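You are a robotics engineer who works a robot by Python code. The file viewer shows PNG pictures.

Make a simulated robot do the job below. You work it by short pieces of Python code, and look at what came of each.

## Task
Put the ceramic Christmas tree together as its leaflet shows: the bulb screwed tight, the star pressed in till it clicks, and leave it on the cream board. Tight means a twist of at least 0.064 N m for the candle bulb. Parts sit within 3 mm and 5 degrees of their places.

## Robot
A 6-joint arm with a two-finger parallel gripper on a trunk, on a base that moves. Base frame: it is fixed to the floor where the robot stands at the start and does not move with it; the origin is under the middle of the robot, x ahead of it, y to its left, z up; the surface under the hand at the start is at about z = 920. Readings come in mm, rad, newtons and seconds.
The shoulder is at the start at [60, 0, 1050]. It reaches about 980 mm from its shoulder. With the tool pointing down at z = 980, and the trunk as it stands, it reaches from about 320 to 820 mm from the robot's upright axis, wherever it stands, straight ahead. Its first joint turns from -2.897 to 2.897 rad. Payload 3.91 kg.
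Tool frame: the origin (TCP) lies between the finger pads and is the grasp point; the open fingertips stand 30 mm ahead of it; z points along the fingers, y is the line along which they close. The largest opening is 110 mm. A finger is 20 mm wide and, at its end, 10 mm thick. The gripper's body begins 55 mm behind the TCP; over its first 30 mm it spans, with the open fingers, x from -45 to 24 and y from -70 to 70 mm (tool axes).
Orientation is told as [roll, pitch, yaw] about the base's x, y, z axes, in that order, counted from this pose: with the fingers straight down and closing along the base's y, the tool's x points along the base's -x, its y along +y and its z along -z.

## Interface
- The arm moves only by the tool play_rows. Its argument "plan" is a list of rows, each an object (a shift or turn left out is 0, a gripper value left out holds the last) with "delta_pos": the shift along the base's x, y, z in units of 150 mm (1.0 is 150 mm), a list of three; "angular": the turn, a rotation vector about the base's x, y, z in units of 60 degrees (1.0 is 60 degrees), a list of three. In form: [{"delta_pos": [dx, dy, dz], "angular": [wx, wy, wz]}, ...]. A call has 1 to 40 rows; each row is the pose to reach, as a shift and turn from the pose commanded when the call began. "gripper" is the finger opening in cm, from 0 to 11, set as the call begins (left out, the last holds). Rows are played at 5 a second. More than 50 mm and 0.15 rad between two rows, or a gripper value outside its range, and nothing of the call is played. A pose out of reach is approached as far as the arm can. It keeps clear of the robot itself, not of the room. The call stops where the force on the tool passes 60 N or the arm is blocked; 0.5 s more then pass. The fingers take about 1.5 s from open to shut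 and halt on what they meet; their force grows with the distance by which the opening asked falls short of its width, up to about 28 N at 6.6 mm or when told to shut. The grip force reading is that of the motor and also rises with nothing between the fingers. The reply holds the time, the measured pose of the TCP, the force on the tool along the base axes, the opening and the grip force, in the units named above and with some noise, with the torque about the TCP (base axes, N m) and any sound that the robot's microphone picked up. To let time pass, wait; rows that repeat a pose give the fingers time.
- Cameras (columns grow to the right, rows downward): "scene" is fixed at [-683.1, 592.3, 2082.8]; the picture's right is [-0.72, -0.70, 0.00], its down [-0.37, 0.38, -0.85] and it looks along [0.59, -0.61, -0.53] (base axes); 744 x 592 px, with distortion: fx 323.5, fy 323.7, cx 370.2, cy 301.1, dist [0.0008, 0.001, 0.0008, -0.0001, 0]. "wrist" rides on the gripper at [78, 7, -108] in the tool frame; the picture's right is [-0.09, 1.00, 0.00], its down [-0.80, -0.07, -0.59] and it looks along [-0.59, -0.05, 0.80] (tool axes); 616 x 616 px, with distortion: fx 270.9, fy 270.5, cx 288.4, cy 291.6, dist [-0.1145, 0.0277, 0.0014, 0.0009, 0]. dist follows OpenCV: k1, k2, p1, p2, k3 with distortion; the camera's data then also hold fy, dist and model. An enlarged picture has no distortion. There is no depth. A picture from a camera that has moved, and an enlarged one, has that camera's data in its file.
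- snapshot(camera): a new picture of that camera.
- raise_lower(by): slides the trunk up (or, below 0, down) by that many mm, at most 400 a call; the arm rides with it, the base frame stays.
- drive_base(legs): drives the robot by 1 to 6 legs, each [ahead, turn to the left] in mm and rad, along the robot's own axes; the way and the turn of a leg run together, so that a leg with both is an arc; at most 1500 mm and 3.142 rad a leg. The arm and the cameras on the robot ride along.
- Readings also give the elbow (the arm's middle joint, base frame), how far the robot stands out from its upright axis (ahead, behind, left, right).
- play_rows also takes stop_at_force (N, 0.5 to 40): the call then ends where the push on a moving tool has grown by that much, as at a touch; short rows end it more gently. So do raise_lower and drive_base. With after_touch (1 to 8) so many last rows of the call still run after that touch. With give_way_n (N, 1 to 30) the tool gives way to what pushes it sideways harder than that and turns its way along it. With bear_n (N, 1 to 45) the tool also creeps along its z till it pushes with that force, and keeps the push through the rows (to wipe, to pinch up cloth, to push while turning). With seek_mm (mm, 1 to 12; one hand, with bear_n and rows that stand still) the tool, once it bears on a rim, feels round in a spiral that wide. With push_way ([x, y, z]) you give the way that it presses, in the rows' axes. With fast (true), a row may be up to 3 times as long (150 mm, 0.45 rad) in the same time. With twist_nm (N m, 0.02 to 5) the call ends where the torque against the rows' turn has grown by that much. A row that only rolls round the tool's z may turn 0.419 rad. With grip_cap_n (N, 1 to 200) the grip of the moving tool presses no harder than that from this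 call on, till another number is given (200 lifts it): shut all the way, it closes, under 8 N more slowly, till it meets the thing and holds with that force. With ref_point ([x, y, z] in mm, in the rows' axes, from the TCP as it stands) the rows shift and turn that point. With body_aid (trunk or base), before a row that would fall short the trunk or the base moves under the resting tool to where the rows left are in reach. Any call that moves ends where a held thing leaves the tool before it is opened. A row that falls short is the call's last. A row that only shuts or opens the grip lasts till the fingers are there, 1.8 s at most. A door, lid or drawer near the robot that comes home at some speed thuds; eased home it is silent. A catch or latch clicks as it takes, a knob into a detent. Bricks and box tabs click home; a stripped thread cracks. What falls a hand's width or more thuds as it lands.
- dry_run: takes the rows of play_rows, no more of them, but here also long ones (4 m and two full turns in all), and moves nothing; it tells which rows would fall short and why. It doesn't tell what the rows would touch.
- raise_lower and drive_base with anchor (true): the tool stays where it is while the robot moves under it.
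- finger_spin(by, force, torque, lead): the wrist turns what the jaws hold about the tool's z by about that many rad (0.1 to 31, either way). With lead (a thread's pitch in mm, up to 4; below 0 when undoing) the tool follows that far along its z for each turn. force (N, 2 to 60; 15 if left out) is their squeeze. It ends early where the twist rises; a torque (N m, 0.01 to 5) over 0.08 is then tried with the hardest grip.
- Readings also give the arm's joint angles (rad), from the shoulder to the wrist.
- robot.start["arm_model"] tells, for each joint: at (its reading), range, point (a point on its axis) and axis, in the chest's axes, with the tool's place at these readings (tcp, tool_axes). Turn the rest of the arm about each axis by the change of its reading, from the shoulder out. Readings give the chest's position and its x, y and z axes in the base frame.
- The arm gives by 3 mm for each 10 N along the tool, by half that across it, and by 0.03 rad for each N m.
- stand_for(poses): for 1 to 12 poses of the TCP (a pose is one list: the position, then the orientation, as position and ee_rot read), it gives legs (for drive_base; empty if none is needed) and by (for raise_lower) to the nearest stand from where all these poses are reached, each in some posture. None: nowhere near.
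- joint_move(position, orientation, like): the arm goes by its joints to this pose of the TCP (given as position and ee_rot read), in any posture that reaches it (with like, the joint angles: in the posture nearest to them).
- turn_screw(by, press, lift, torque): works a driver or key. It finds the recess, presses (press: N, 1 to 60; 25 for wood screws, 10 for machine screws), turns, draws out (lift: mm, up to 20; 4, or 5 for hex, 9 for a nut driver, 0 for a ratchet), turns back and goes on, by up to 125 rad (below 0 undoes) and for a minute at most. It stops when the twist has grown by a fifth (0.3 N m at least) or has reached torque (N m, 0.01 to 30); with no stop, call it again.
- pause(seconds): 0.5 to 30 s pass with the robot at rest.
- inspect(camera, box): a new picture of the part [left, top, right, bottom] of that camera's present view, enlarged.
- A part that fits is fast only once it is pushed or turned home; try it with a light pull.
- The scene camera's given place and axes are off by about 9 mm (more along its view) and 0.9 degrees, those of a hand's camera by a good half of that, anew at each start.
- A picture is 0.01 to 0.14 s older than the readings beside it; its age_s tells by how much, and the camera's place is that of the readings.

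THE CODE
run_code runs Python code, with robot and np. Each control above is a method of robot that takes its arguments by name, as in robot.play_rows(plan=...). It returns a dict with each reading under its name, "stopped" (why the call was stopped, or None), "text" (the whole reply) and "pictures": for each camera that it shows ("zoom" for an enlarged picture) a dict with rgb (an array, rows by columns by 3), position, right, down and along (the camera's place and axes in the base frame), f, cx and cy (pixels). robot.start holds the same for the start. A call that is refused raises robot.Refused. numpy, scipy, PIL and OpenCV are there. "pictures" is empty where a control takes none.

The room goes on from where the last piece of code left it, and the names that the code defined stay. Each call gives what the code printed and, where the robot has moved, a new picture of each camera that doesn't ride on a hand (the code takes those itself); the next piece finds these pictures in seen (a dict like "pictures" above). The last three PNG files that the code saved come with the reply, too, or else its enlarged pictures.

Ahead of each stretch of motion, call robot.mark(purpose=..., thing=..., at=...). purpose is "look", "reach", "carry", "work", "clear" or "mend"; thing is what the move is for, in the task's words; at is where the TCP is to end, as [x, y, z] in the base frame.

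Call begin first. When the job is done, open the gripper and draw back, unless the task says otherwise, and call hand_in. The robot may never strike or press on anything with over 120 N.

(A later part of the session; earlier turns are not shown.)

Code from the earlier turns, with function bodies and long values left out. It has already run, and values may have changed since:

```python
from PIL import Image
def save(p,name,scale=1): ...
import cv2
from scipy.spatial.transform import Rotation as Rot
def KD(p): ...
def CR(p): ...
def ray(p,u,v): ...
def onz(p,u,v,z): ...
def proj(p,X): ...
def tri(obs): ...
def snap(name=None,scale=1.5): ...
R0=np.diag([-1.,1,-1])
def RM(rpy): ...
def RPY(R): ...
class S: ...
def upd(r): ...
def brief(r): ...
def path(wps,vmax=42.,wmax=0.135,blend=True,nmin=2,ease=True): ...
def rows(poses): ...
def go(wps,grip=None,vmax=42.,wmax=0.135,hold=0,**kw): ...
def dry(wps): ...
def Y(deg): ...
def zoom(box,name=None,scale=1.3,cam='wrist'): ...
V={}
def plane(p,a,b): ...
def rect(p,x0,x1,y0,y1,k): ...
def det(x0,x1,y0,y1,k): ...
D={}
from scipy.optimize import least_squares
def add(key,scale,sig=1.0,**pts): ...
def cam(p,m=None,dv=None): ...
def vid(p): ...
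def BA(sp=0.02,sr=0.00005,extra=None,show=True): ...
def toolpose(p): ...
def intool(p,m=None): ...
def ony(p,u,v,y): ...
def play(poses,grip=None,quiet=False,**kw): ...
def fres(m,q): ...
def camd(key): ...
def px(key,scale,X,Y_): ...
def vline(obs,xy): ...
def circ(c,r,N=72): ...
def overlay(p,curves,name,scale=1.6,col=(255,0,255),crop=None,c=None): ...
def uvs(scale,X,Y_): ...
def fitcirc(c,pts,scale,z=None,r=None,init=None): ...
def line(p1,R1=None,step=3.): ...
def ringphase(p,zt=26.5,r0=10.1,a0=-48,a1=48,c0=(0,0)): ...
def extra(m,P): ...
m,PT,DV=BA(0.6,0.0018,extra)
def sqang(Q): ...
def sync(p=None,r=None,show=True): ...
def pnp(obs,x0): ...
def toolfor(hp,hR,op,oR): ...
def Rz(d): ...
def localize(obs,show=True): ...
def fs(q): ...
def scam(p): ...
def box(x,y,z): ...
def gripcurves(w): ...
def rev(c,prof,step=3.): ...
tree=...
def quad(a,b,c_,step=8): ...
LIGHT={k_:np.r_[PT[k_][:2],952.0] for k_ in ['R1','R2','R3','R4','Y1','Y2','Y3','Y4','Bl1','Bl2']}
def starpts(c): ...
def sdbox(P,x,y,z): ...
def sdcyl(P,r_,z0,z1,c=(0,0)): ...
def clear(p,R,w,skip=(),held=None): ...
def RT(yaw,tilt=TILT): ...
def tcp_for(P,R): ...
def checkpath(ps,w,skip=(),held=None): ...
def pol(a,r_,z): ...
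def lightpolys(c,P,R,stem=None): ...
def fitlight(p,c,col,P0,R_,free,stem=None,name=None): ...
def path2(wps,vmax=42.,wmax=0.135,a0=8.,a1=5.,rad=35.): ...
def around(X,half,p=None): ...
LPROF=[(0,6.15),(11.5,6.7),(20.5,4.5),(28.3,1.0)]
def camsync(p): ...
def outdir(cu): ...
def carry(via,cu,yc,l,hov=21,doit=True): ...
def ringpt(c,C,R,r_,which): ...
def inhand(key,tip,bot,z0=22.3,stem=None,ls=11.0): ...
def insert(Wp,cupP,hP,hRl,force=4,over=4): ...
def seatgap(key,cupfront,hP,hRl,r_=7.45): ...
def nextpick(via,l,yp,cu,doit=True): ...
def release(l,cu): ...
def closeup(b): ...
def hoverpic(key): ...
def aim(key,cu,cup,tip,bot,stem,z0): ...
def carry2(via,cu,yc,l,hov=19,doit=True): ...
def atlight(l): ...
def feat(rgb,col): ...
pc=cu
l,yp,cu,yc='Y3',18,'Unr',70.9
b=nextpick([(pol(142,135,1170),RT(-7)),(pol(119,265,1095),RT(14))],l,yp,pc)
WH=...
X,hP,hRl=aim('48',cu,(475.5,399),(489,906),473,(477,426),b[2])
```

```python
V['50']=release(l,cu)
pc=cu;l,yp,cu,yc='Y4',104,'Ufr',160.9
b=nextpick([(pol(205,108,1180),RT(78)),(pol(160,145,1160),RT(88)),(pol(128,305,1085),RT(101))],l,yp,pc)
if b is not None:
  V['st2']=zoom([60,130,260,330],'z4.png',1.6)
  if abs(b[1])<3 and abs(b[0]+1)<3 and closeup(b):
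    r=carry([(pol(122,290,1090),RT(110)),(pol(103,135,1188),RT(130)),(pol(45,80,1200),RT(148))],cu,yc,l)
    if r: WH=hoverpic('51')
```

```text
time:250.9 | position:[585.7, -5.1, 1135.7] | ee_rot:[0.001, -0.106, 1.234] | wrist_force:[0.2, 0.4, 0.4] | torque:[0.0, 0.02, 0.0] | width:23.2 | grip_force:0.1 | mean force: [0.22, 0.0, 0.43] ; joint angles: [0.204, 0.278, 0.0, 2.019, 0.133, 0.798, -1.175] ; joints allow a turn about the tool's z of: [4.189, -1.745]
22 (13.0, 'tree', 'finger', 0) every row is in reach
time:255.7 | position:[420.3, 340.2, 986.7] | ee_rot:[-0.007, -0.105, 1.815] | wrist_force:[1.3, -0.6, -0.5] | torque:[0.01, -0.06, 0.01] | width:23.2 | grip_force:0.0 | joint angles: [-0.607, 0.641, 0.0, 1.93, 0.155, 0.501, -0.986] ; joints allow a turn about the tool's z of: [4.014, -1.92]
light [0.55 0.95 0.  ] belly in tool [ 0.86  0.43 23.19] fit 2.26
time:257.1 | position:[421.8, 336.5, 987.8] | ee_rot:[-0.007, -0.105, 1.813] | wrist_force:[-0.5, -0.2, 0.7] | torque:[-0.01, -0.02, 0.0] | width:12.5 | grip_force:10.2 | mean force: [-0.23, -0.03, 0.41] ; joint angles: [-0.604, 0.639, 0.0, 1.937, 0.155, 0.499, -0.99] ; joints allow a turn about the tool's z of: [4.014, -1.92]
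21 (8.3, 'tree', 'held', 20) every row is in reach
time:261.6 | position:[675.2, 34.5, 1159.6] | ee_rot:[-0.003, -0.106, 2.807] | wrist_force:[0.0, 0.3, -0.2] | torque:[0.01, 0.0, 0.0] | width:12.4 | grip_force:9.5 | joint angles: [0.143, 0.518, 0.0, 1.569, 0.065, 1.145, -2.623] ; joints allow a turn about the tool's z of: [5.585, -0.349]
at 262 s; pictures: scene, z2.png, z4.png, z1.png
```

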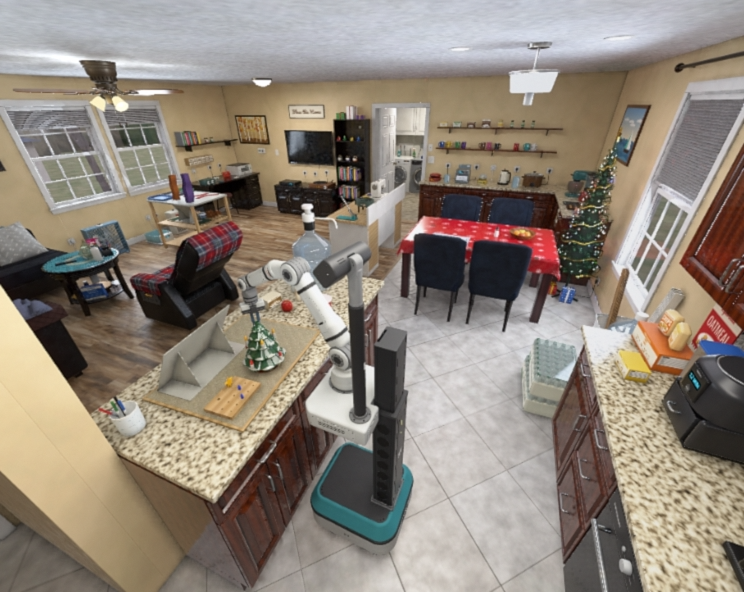

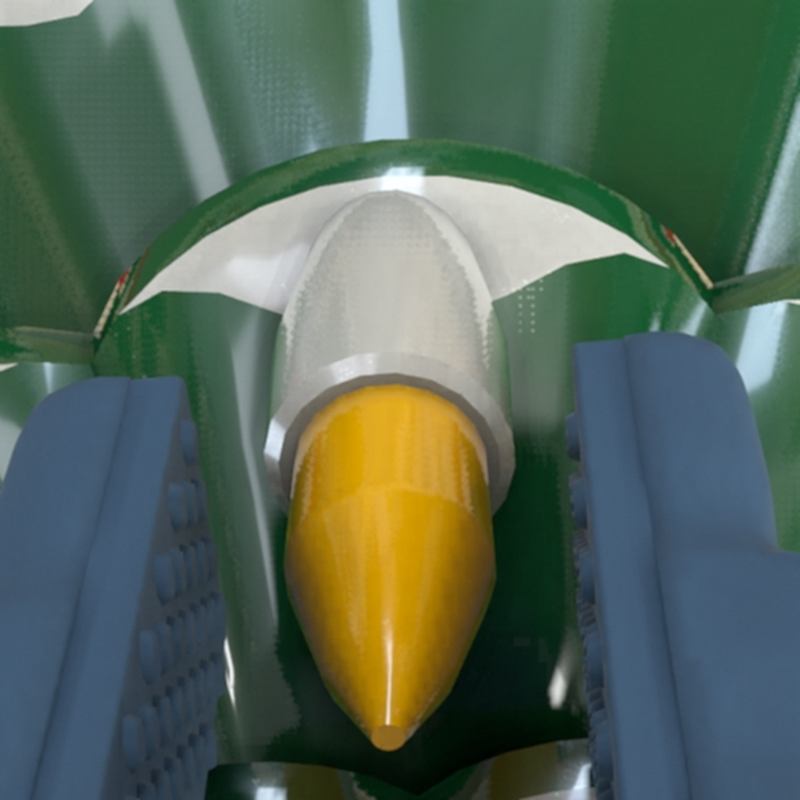

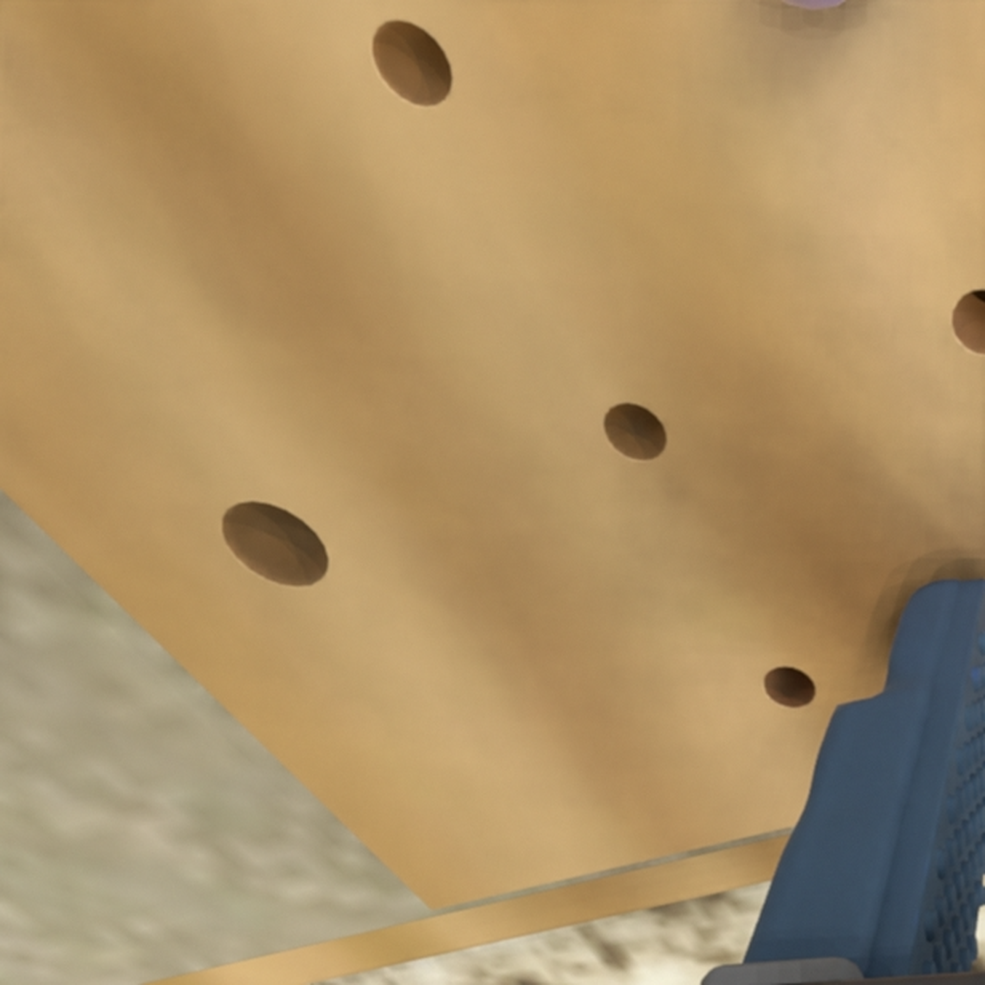

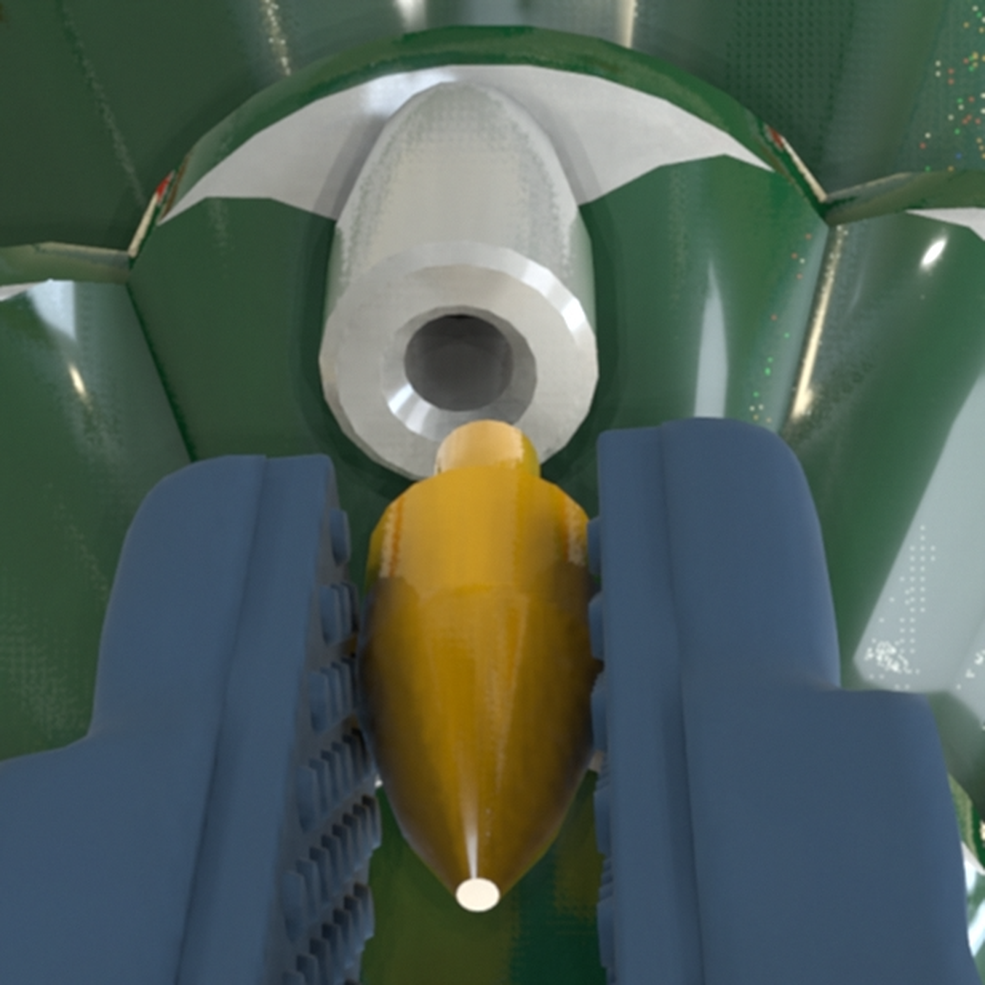

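```python
X,hP,hRl=aim('51',cu,(458.5,373),(478,894),465,(488,420),b[2]+0.4)
W=insert(WH,X,hP,hRl);V['52']=zoom([245,200,325,290],'z1.png',1.3)
def starcurves(c,ang,Ro=26,Ri=11.5,zc_=38,th=4,rs=5,cx=0):
    e1=np.array([np.cos(np.radians(ang+90)),np.sin(np.radians(ang+90)),0]);e2=np.array([np.cos(np.radians(ang)),np.sin(np.radians(ang)),0])
    a=np.radians(90+36*np.arange(11));rr=np.where(np.arange(11)%2==0,Ro,Ri)
    P=c+[0,0,zc_]+(rr*np.cos(a))[:,None]*e1+(rr*np.sin(a))[:,None]*[0,0,1]
    return [P+e2*th,P-e2*th]+[np.array([x+e2*th,x-e2*th]) for x in P[:10]]+[circ(c,rs)]
# star points: near face (toward the robot) tips and far face tips
so=[('6a',1.6,0,-1,(615,917)),('6a',1.6,0,1,(631,953)),('6a',1.6,2,-1,(783,867)),('6a',1.6,2,1,(792,897)),('6a',1.6,8,-1,(528,892)),('6a',1.6,8,1,(539,921)),('6a',1.6,4,-1,(774,816)),('6a',1.6,4,1,(782,846)),
('21b',1.6,0,-1,(641,709)),('21b',1.6,0,1,(631,734)),('21b',1.6,2,-1,(686,672)),('21b',1.6,2,1,(677,694)),('21b',1.6,8,-1,(488,683)),('21b',1.6,8,1,(480,709)),('21b',1.6,4,-1,(568,633)),('21b',1.6,6,-1,(455,639)),('21b',1.6,6,1,(448,661)),('21b',1.6,1,-1,(620,682)),('21b',1.6,9,-1,(562,684)),
('fL',1.6,0,-1,(710,740)),('fL',1.6,8,1,(942,660)),('fL',1.6,8,-1,(941,699)),('fL',1.6,6,1,(921,538)),('fL',1.6,6,-1,(921,576)),('fL',1.6,9,1,(804,647))]
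def fst(q):
    cs=starcurves(np.r_[q[:2],952],q[2],q[3],q[4],q[5],q[6]);return np.concatenate([proj(camd(k_),cs[0 if s2>0 else 1][i])[0]-uvs(s_,*p) for k_,s_,i,s2,p in so])
sol=least_squares(fst,[559,275,26,26,11,38,4],loss='soft_l1');SQ=sol.x;print(SQ,np.abs(sol.fun).max())
cs=starcurves(np.r_[SQ[:2],952],*SQ[2:])
a=overlay(V['21b'],cs,None,4.8,crop=(1250,1750,2150,2300));b_=overlay(V['fL'],cs,None,2.4,crop=(570,620,1470,1170))
Image.fromarray(np.hstack([a,b_])).save('z3.png')
```

```text
in hand [-1.17 -0.11 23.37  0.38] [ 0.08  0.31 34.8 ] cup [-1.13 -0.76 -0.78]
shift [0.2  2.08 0.  ] gap 10.4 to seat 21.4
time:264.4 | position:[676.4, 37.5, 1138.2] | ee_rot:[-0.003, -0.106, 2.807] | wrist_force:[0.0, 0.0, 1.5] | torque:[-0.01, 0.04, -0.01] | width:12.4 | grip_force:9.9 | joint angles: [0.14, 0.545, 0.0, 1.588, 0.066, 1.1, -2.623] ; joints allow a turn about the tool's z of: [5.585, -0.349] ; stopped in row 12: the force on the tool changed by as much as was asked; the commanded pose now lies on the row's line, as far along as the tool got
went down 20.0 21.4 of 21.4
[563.72 264.79  28.69 -14.5    2.02  43.83   3.89] 112.51174521071658
at 264 s; pictures: scene, z1.png, z3.png
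```

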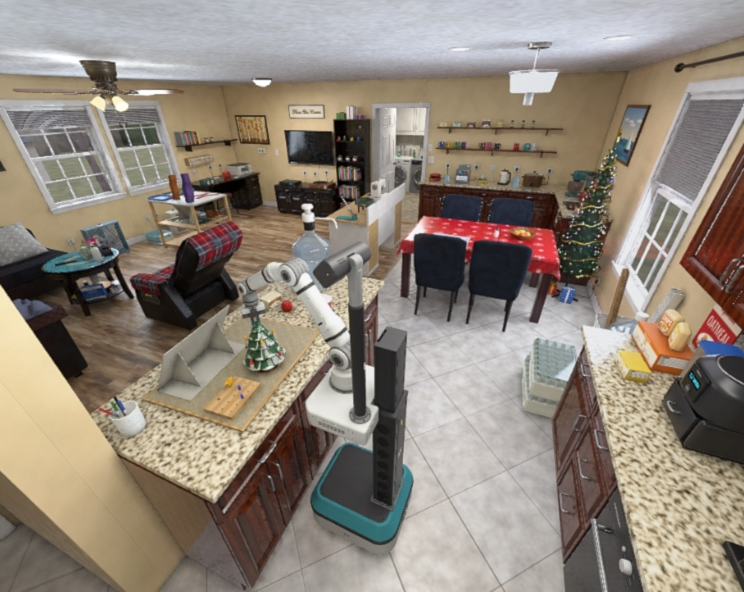

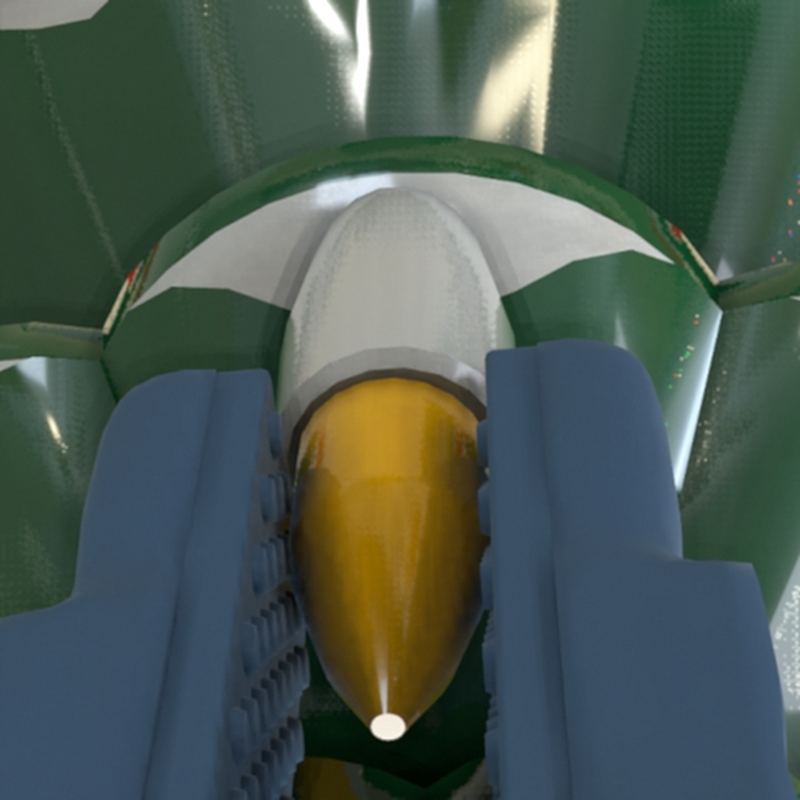

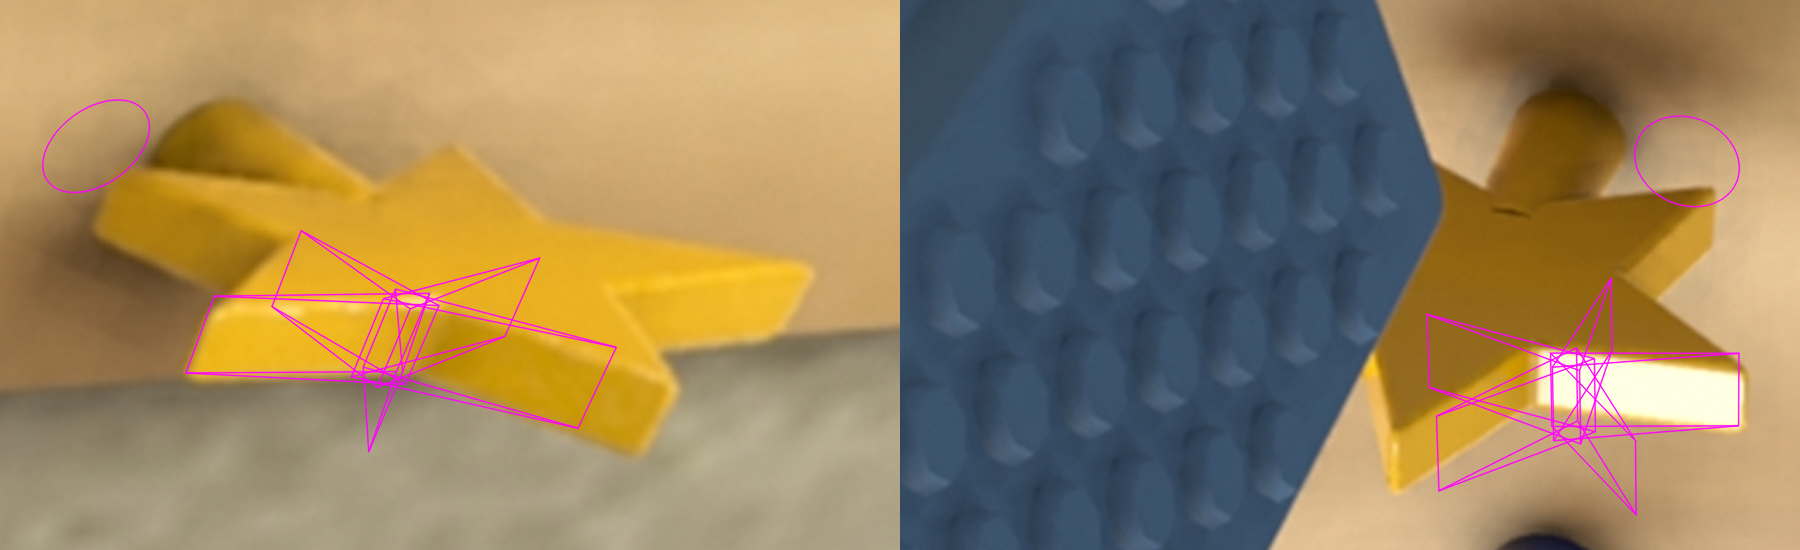

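```python
so=[(k_,s_,(10-i)%10,s2,p) for k_,s_,i,s2,p in so]
sol=least_squares(fst,[559,275,26,26,11,38,4],loss='soft_l1');SQ=sol.x;print(SQ,np.abs(sol.fun).max())
cs=starcurves(np.r_[SQ[:2],952],*SQ[2:])
a=overlay(V['21b'],cs,None,4.8,crop=(1250,1750,2150,2300));b_=overlay(V['fL'],cs,None,2.4,crop=(570,620,1470,1170))
Image.fromarray(np.hstack([a,b_])).save('z3.png')
Image.fromarray(np.hstack([D['s7'][:690],cv2.resize(D['star'],None,fx=690/D['star'].shape[0],fy=690/D['star'].shape[0])[:690]])).save('z4.png')
V['53']=release(l,cu)
```

```text
[559.57 275.18  25.38  27.05  13.04  32.34   3.18] 2.921050501219497
time:264.9 | position:[676.7, 37.6, 1137.8] | ee_rot:[-0.003, -0.106, 2.807] | wrist_force:[-0.3, 0.2, 0.3] | torque:[0.01, -0.01, 0.02] | width:23.3 | grip_force:0.1 | mean force: [0.1, -0.05, 0.53] ; joint angles: [0.14, 0.545, 0.0, 1.587, 0.066, 1.1, -2.623] ; joints allow a turn about the tool's z of: [5.585, -0.349]
at 265 s; pictures: scene, z3.png, z4.png, z2.png
```

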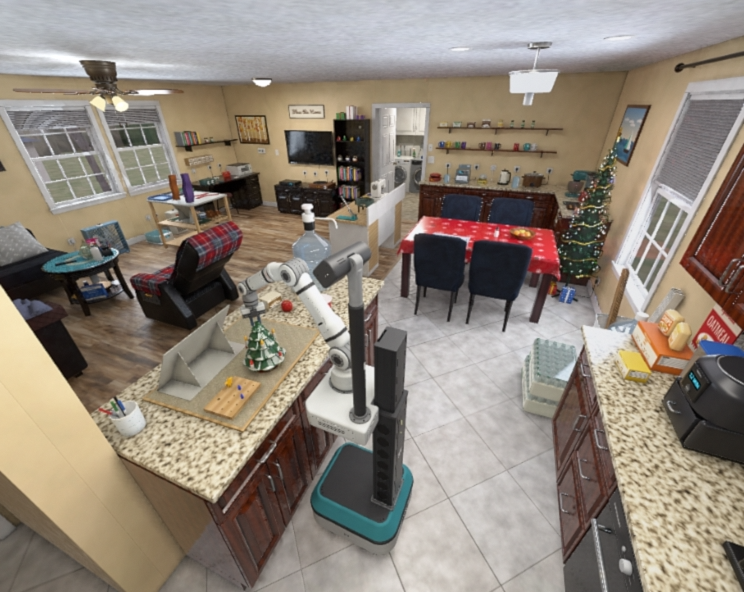

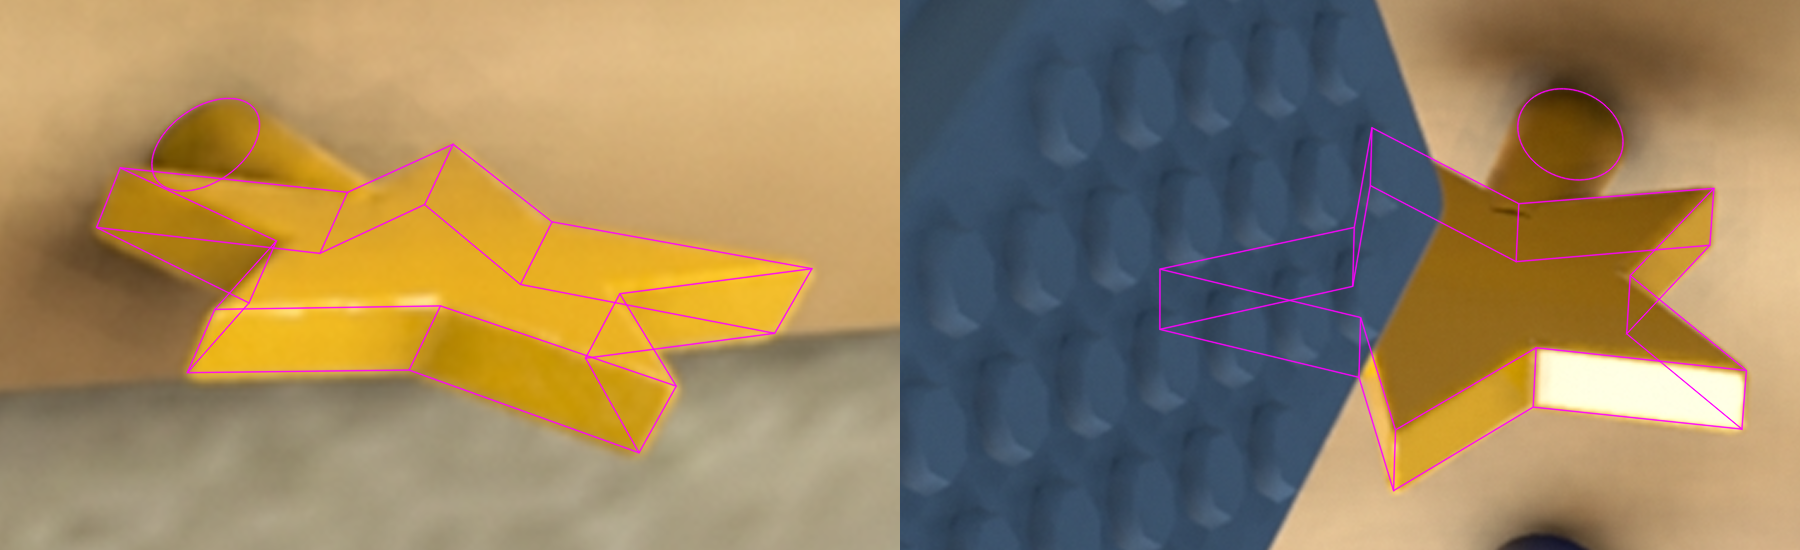

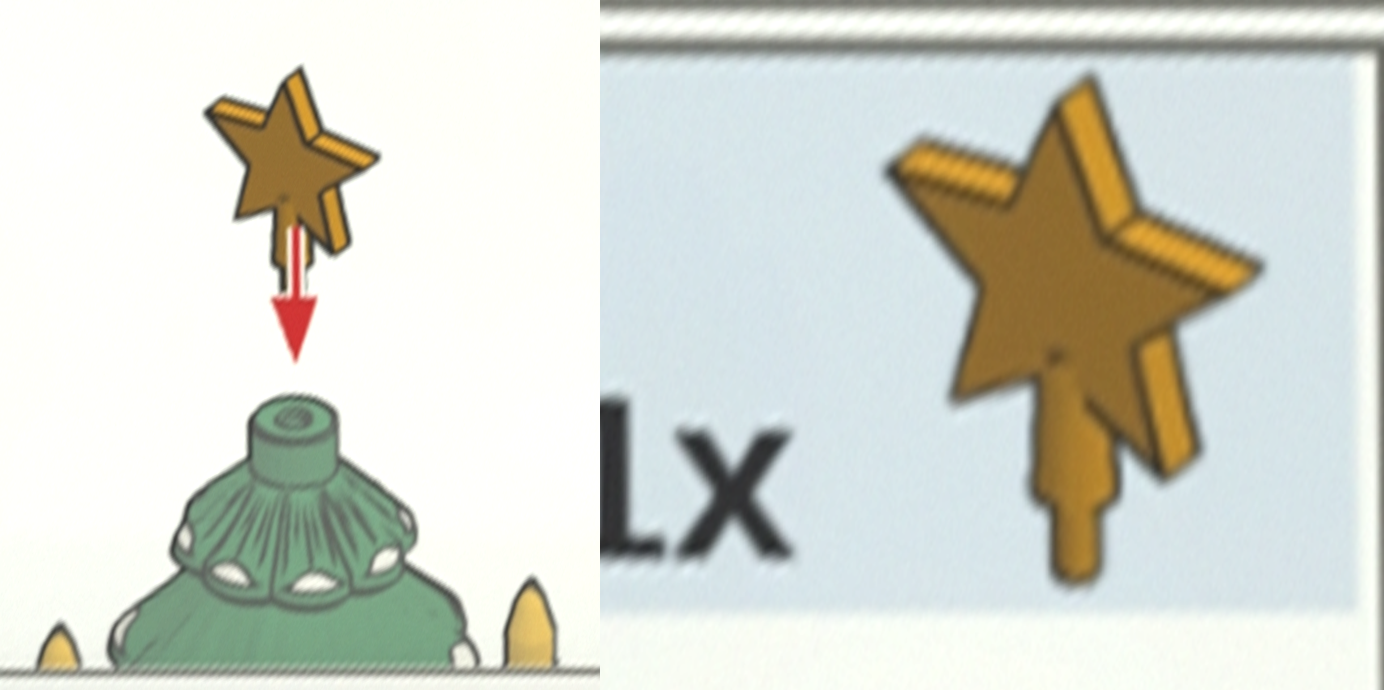

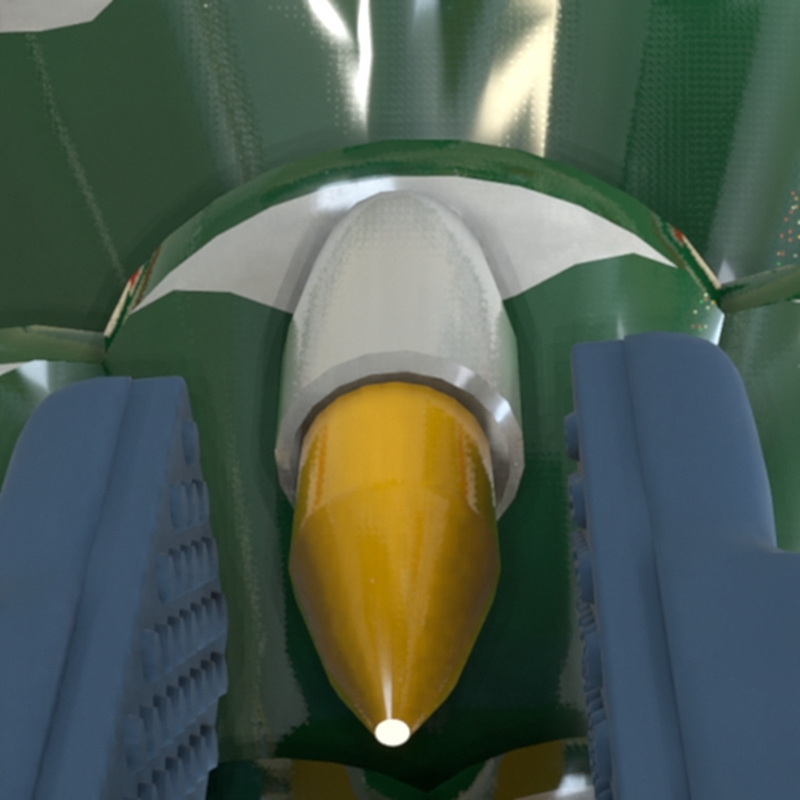

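```python
STAR=np.r_[SQ[:2],952.];ys=115.4
G=np.array([STAR[0],STAR[1],1005.5])
wp=[(S.cp+outdir(cu)*8+[0,0,40],S.cR),(pol(30,78,1192),RT(146,4)),(pol(85,130,1180),RT(128,2)),(G+[0,0,85],Y(ys)),(G+[0,0,45],Y(ys))]
ps=path2(wp,a0=6,a1=4,rad=24);cl=checkpath(ps[2:],23,skip=('block','star','in'+cu));d=robot.dry_run(plan=rows(ps))['text'];print(len(ps),cl,d,clear(G,Y(ys),23,skip=('star','block')))
if cl[0]>3 and 'every row' in d:
    robot.mark(purpose='reach',thing='star',at=[float(x) for x in G])
    r=play(ps);W54=snap('w.png');V['54']=zoom([235,190,335,290]);
    overlay(V['54'],starcurves(STAR,*SQ[2:]),'z1.png');V['s54']=zoom([215,290,305,380],'z3.png',1.2,'scene')
```

```text
18 (12.9, 'tree', 'finger', 0) every row is in reach [(26.2, 'Bl1', 'finger'), (57.0, 'inUfl', 'cam'), (59.8, 'cupUfl', 'cam')]
time:269.0 | position:[558.9, 274.1, 1050.4] | ee_rot:[0.002, -0.002, 2.014] | wrist_force:[-0.9, 0.3, -0.1] | torque:[0.01, -0.04, 0.0] | width:23.3 | grip_force:0.0 | joint angles: [-0.36, 0.63, 0.0, 1.709, 0.003, 0.805, -1.3] ; joints allow a turn about the tool's z of: [4.189, -1.571]
at 269 s; pictures: scene, w.png, z1.png, z3.png
```

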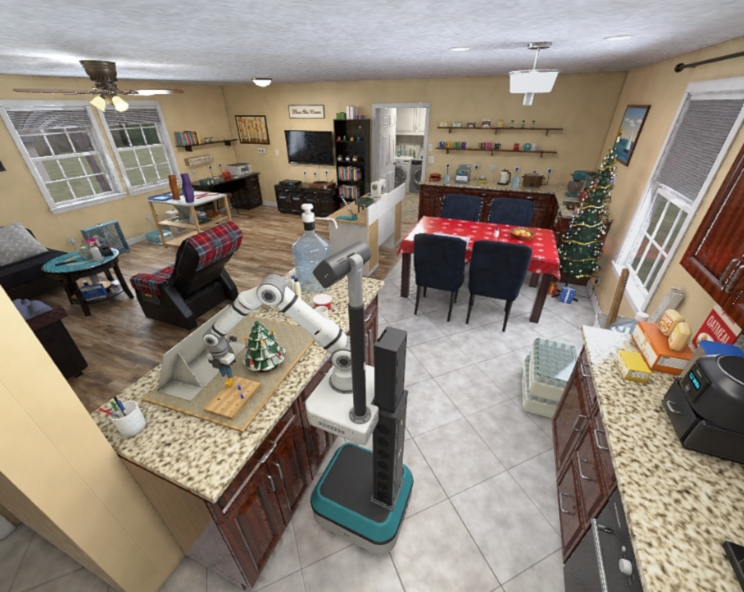

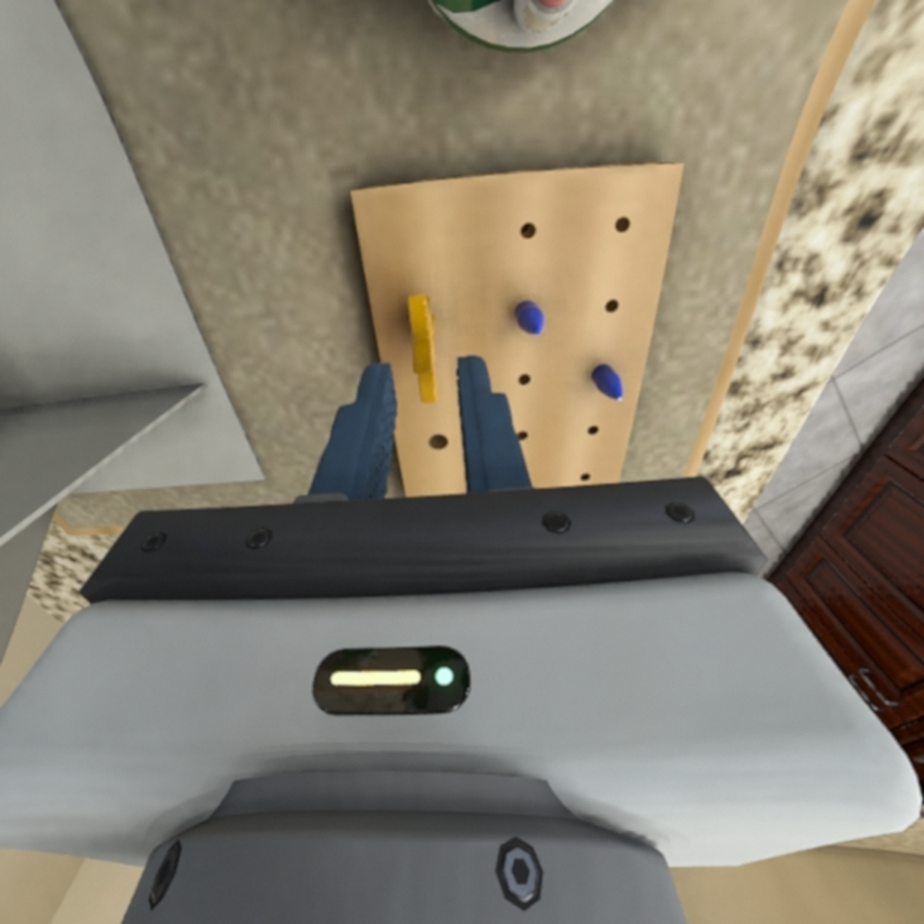

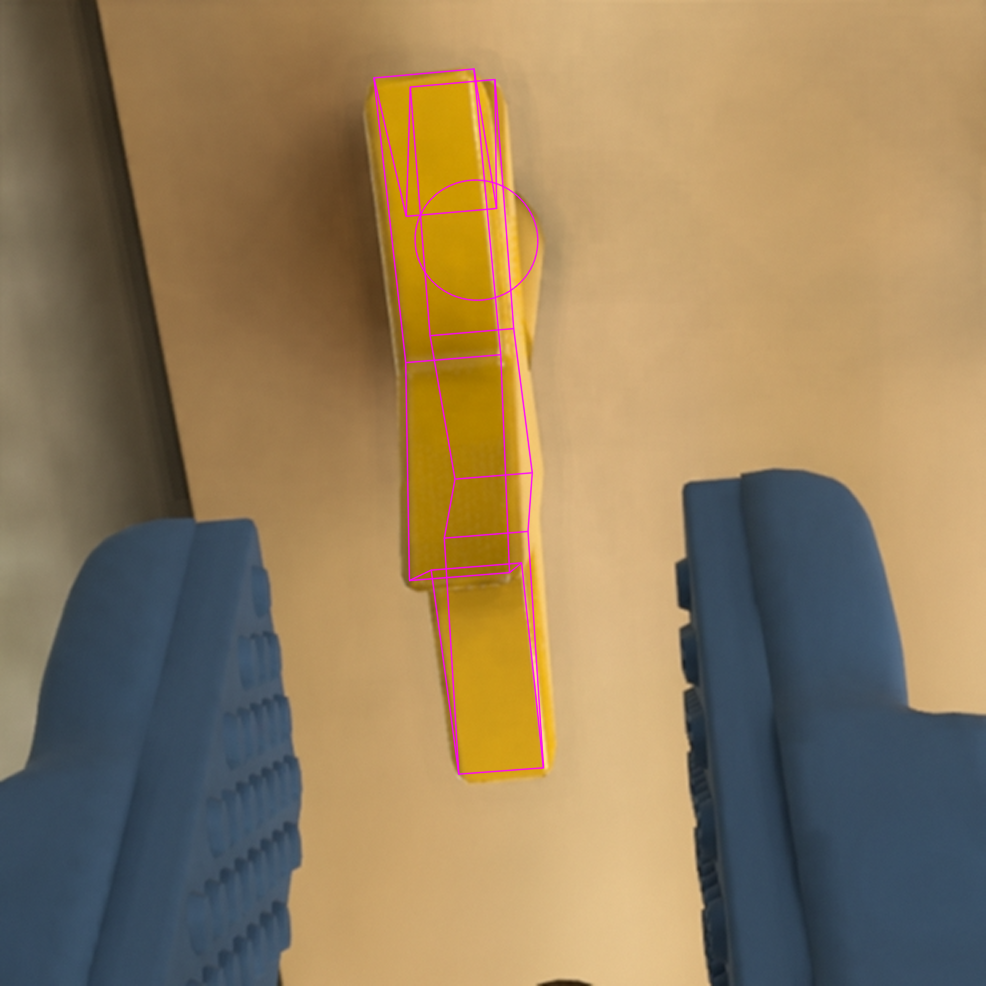

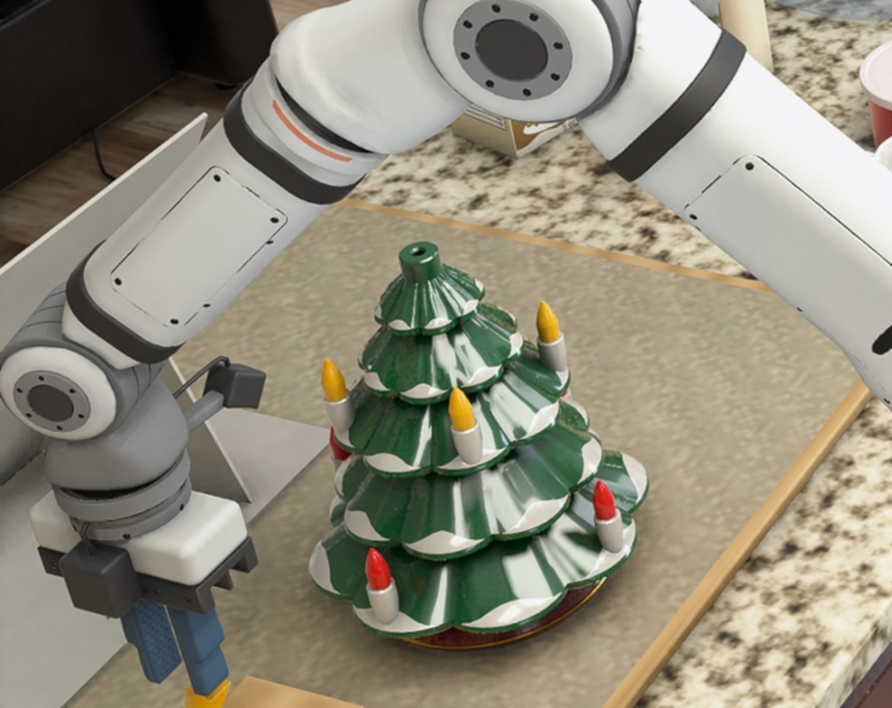

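```python
camsync(W54);S.cp[2]=(S.cp[2]+S.p[2])/2
G=G+0.15*np.array([-0.43,0.9,0])
r=play(path2([(G,Y(ys))],a0=5,a1=3.5))
W55=snap();V['55']=zoom([225,205,345,325]);overlay(V['55'],starcurves(STAR,*SQ[2:]),'z1.png');print(toolpose(W55)[0]-G,S.p-G)
```

```text
time:270.7 | position:[560.1, 276.1, 1006.6] | ee_rot:[0.0, -0.002, 2.014] | wrist_force:[-0.5, -0.2, 0.1] | torque:[0.0, -0.02, 0.0] | width:23.3 | grip_force:0.0 | joint angles: [-0.36, 0.705, 0.0, 1.714, 0.003, 0.723, -1.302] ; joints allow a turn about the tool's z of: [4.189, -1.571]
[2.64 0.15 1.36] [0.6  0.78 1.1 ]
at 271 s; pictures: scene, z1.png
```

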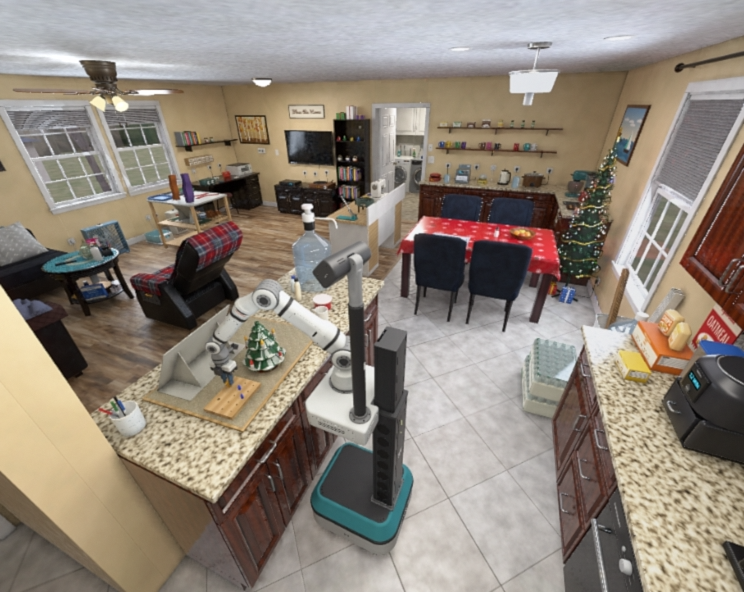

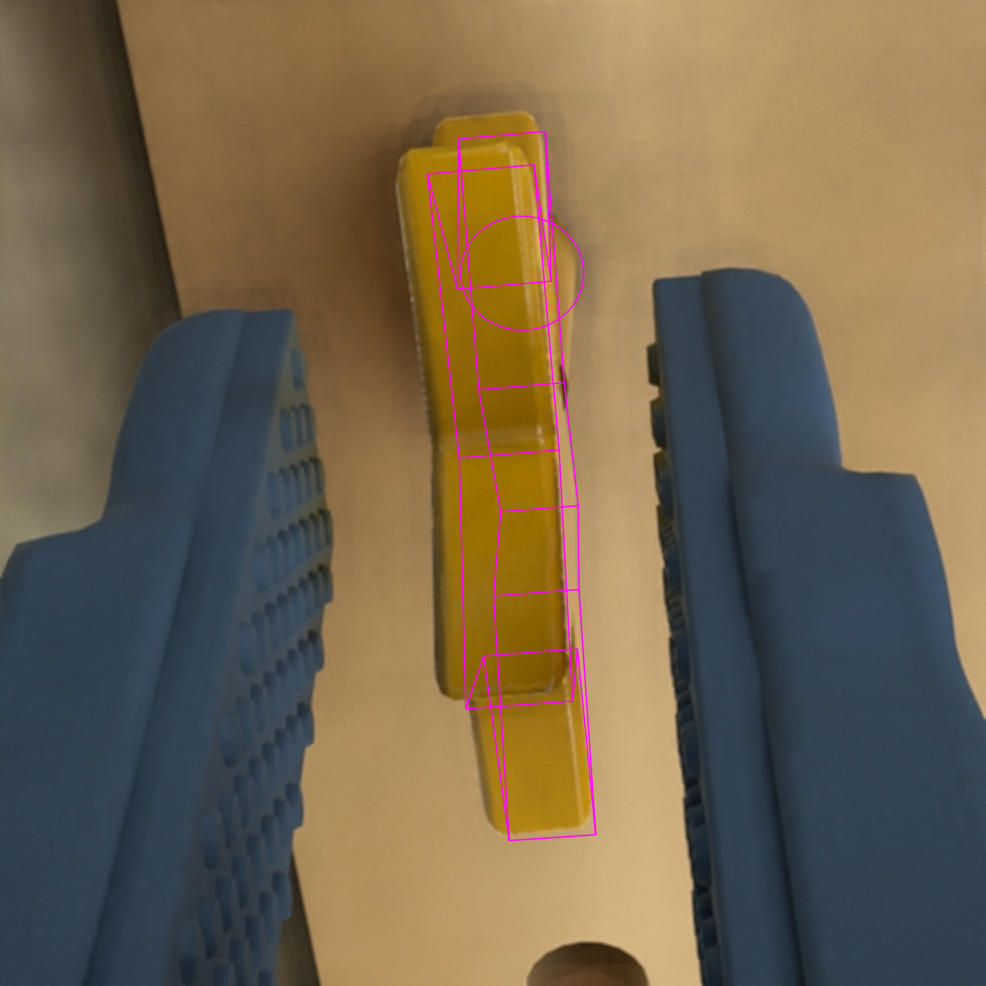

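```python
def starmid(i,Ro=27.3,Ri=13.0):
    a=np.radians(90+36*i);r_=Ro if i%2==0 else Ri;return np.array([r_*np.cos(a),0,32.3+r_*np.sin(a)])
def fitstar(key,pts,z0):
    ct=intool(V[key])   # star frame: x along the tool's -x, z up; origin at the shoulder
    def pose(q): return q[:3],Rot.from_rotvec(q[3:]*0.01).as_matrix()@R0
    def f(q):
        P,R=pose(q);return np.r_[np.concatenate([(proj(ct,P+R@starmid(i))[0]-uvs(1.6,*p))/2 for i,p in pts.items()]),(q[2]-z0)/0.6,q[3:]/1.5]
    s_=least_squares(f,np.r_[0,0,z0,0,0,0]);print('star in tool',s_.x,'res',np.abs(s_.fun).max().round(2));return pose(s_.x)
sP,sR=fitstar('55',{2:(460,147),4:(484,114),1:(491,438),0:(502,694),8:(540,832)},1006.7-952)
S.cp=(toolpose(W55)[0]+S.p)/2
d=S.cR@(sP*[1,1,0]);print(d)
r=play([(S.cp+d,S.cR)]*5,grip=0,grip_cap_n=200)
if r['grip_force']<22: r=play([(S.cp,S.cR)]*2)
if 4<r['width']<9:
    H=np.array([PT['KN'][0],PT['KN'][1],1192.4+sP[2]+12+11])
    wp=[(S.cp+[0,0,50],S.cR),(pol(102,175,1200),Y(115.6)),(pol(102,70,H[2]+18),Y(115.87)),(H+[0,0,16],Y(115.87)),(H,Y(115.87))]
    ps=path2(wp,a0=6,a1=4,rad=28)
    obst=np.vstack([tree]+[rev(v,[(v[2]+z,r_) for z,r_ in LPROF]) for v in LIGHT.values()])
    cl=min(min(sdbox((obst-p)@R,(-27,27),(-4,4),(-5,45)).min(),sdcyl((obst-p)@R,5,45,67).min()) for p,R in ps)
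    c1=checkpath(ps,7,skip=('block','star'));dd=robot.dry_run(plan=rows(ps))['text'];print(len(ps),cl,c1,dd)
    if cl>5 and c1[0]>5 and 'every row' in dd:
        robot.mark(purpose='carry',thing='star',at=[float(x) for x in H-[0,0,23]])
        r=play(ps);W56=snap('w.png');V['56']=zoom([225,180,345,300],'z1.png',1.6);V['56b']=zoom([225,205,345,325]);V['56a']=zoom([160,50,410,300],'z2.png',1.6);V['s56']=zoom([240,295,275,335],'z3.png',1.2,'scene')
```

```text
star in tool [ 0.78  1.41 54.3   0.3   0.32 -0.48] res 0.69
[-0.94 -1.31  0.  ]
time:271.8 | position:[559.4, 275.6, 1005.9] | ee_rot:[0.0, -0.002, 2.014] | wrist_force:[-0.6, 0.3, -0.8] | torque:[0.01, 0.0, 0.01] | width:7.6 | grip_force:28.0 | mean force: [0.25, -0.21, -0.05] ; joint angles: [-0.36, 0.702, 0.0, 1.719, 0.003, 0.721, -1.302] ; joints allow a turn about the tool's z of: [4.189, -1.571]
19 10.20302281116075 (34.9, 'Bl1', 'finger', 0) every row is in reach
time:275.9 | position:[608.9, 60.4, 1270.1] | ee_rot:[0.001, 0.002, 2.018] | wrist_force:[0.0, -0.1, 1.3] | torque:[0.02, 0.01, 0.02] | width:7.6 | grip_force:28.3 | joint angles: [0.042, 0.248, 0.0, 1.663, -0.002, 1.232, -1.707] ; joints allow a turn about the tool's z of: [4.712, -1.222]
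at 276 s; pictures: scene, z1.png, z2.png, z3.png
```

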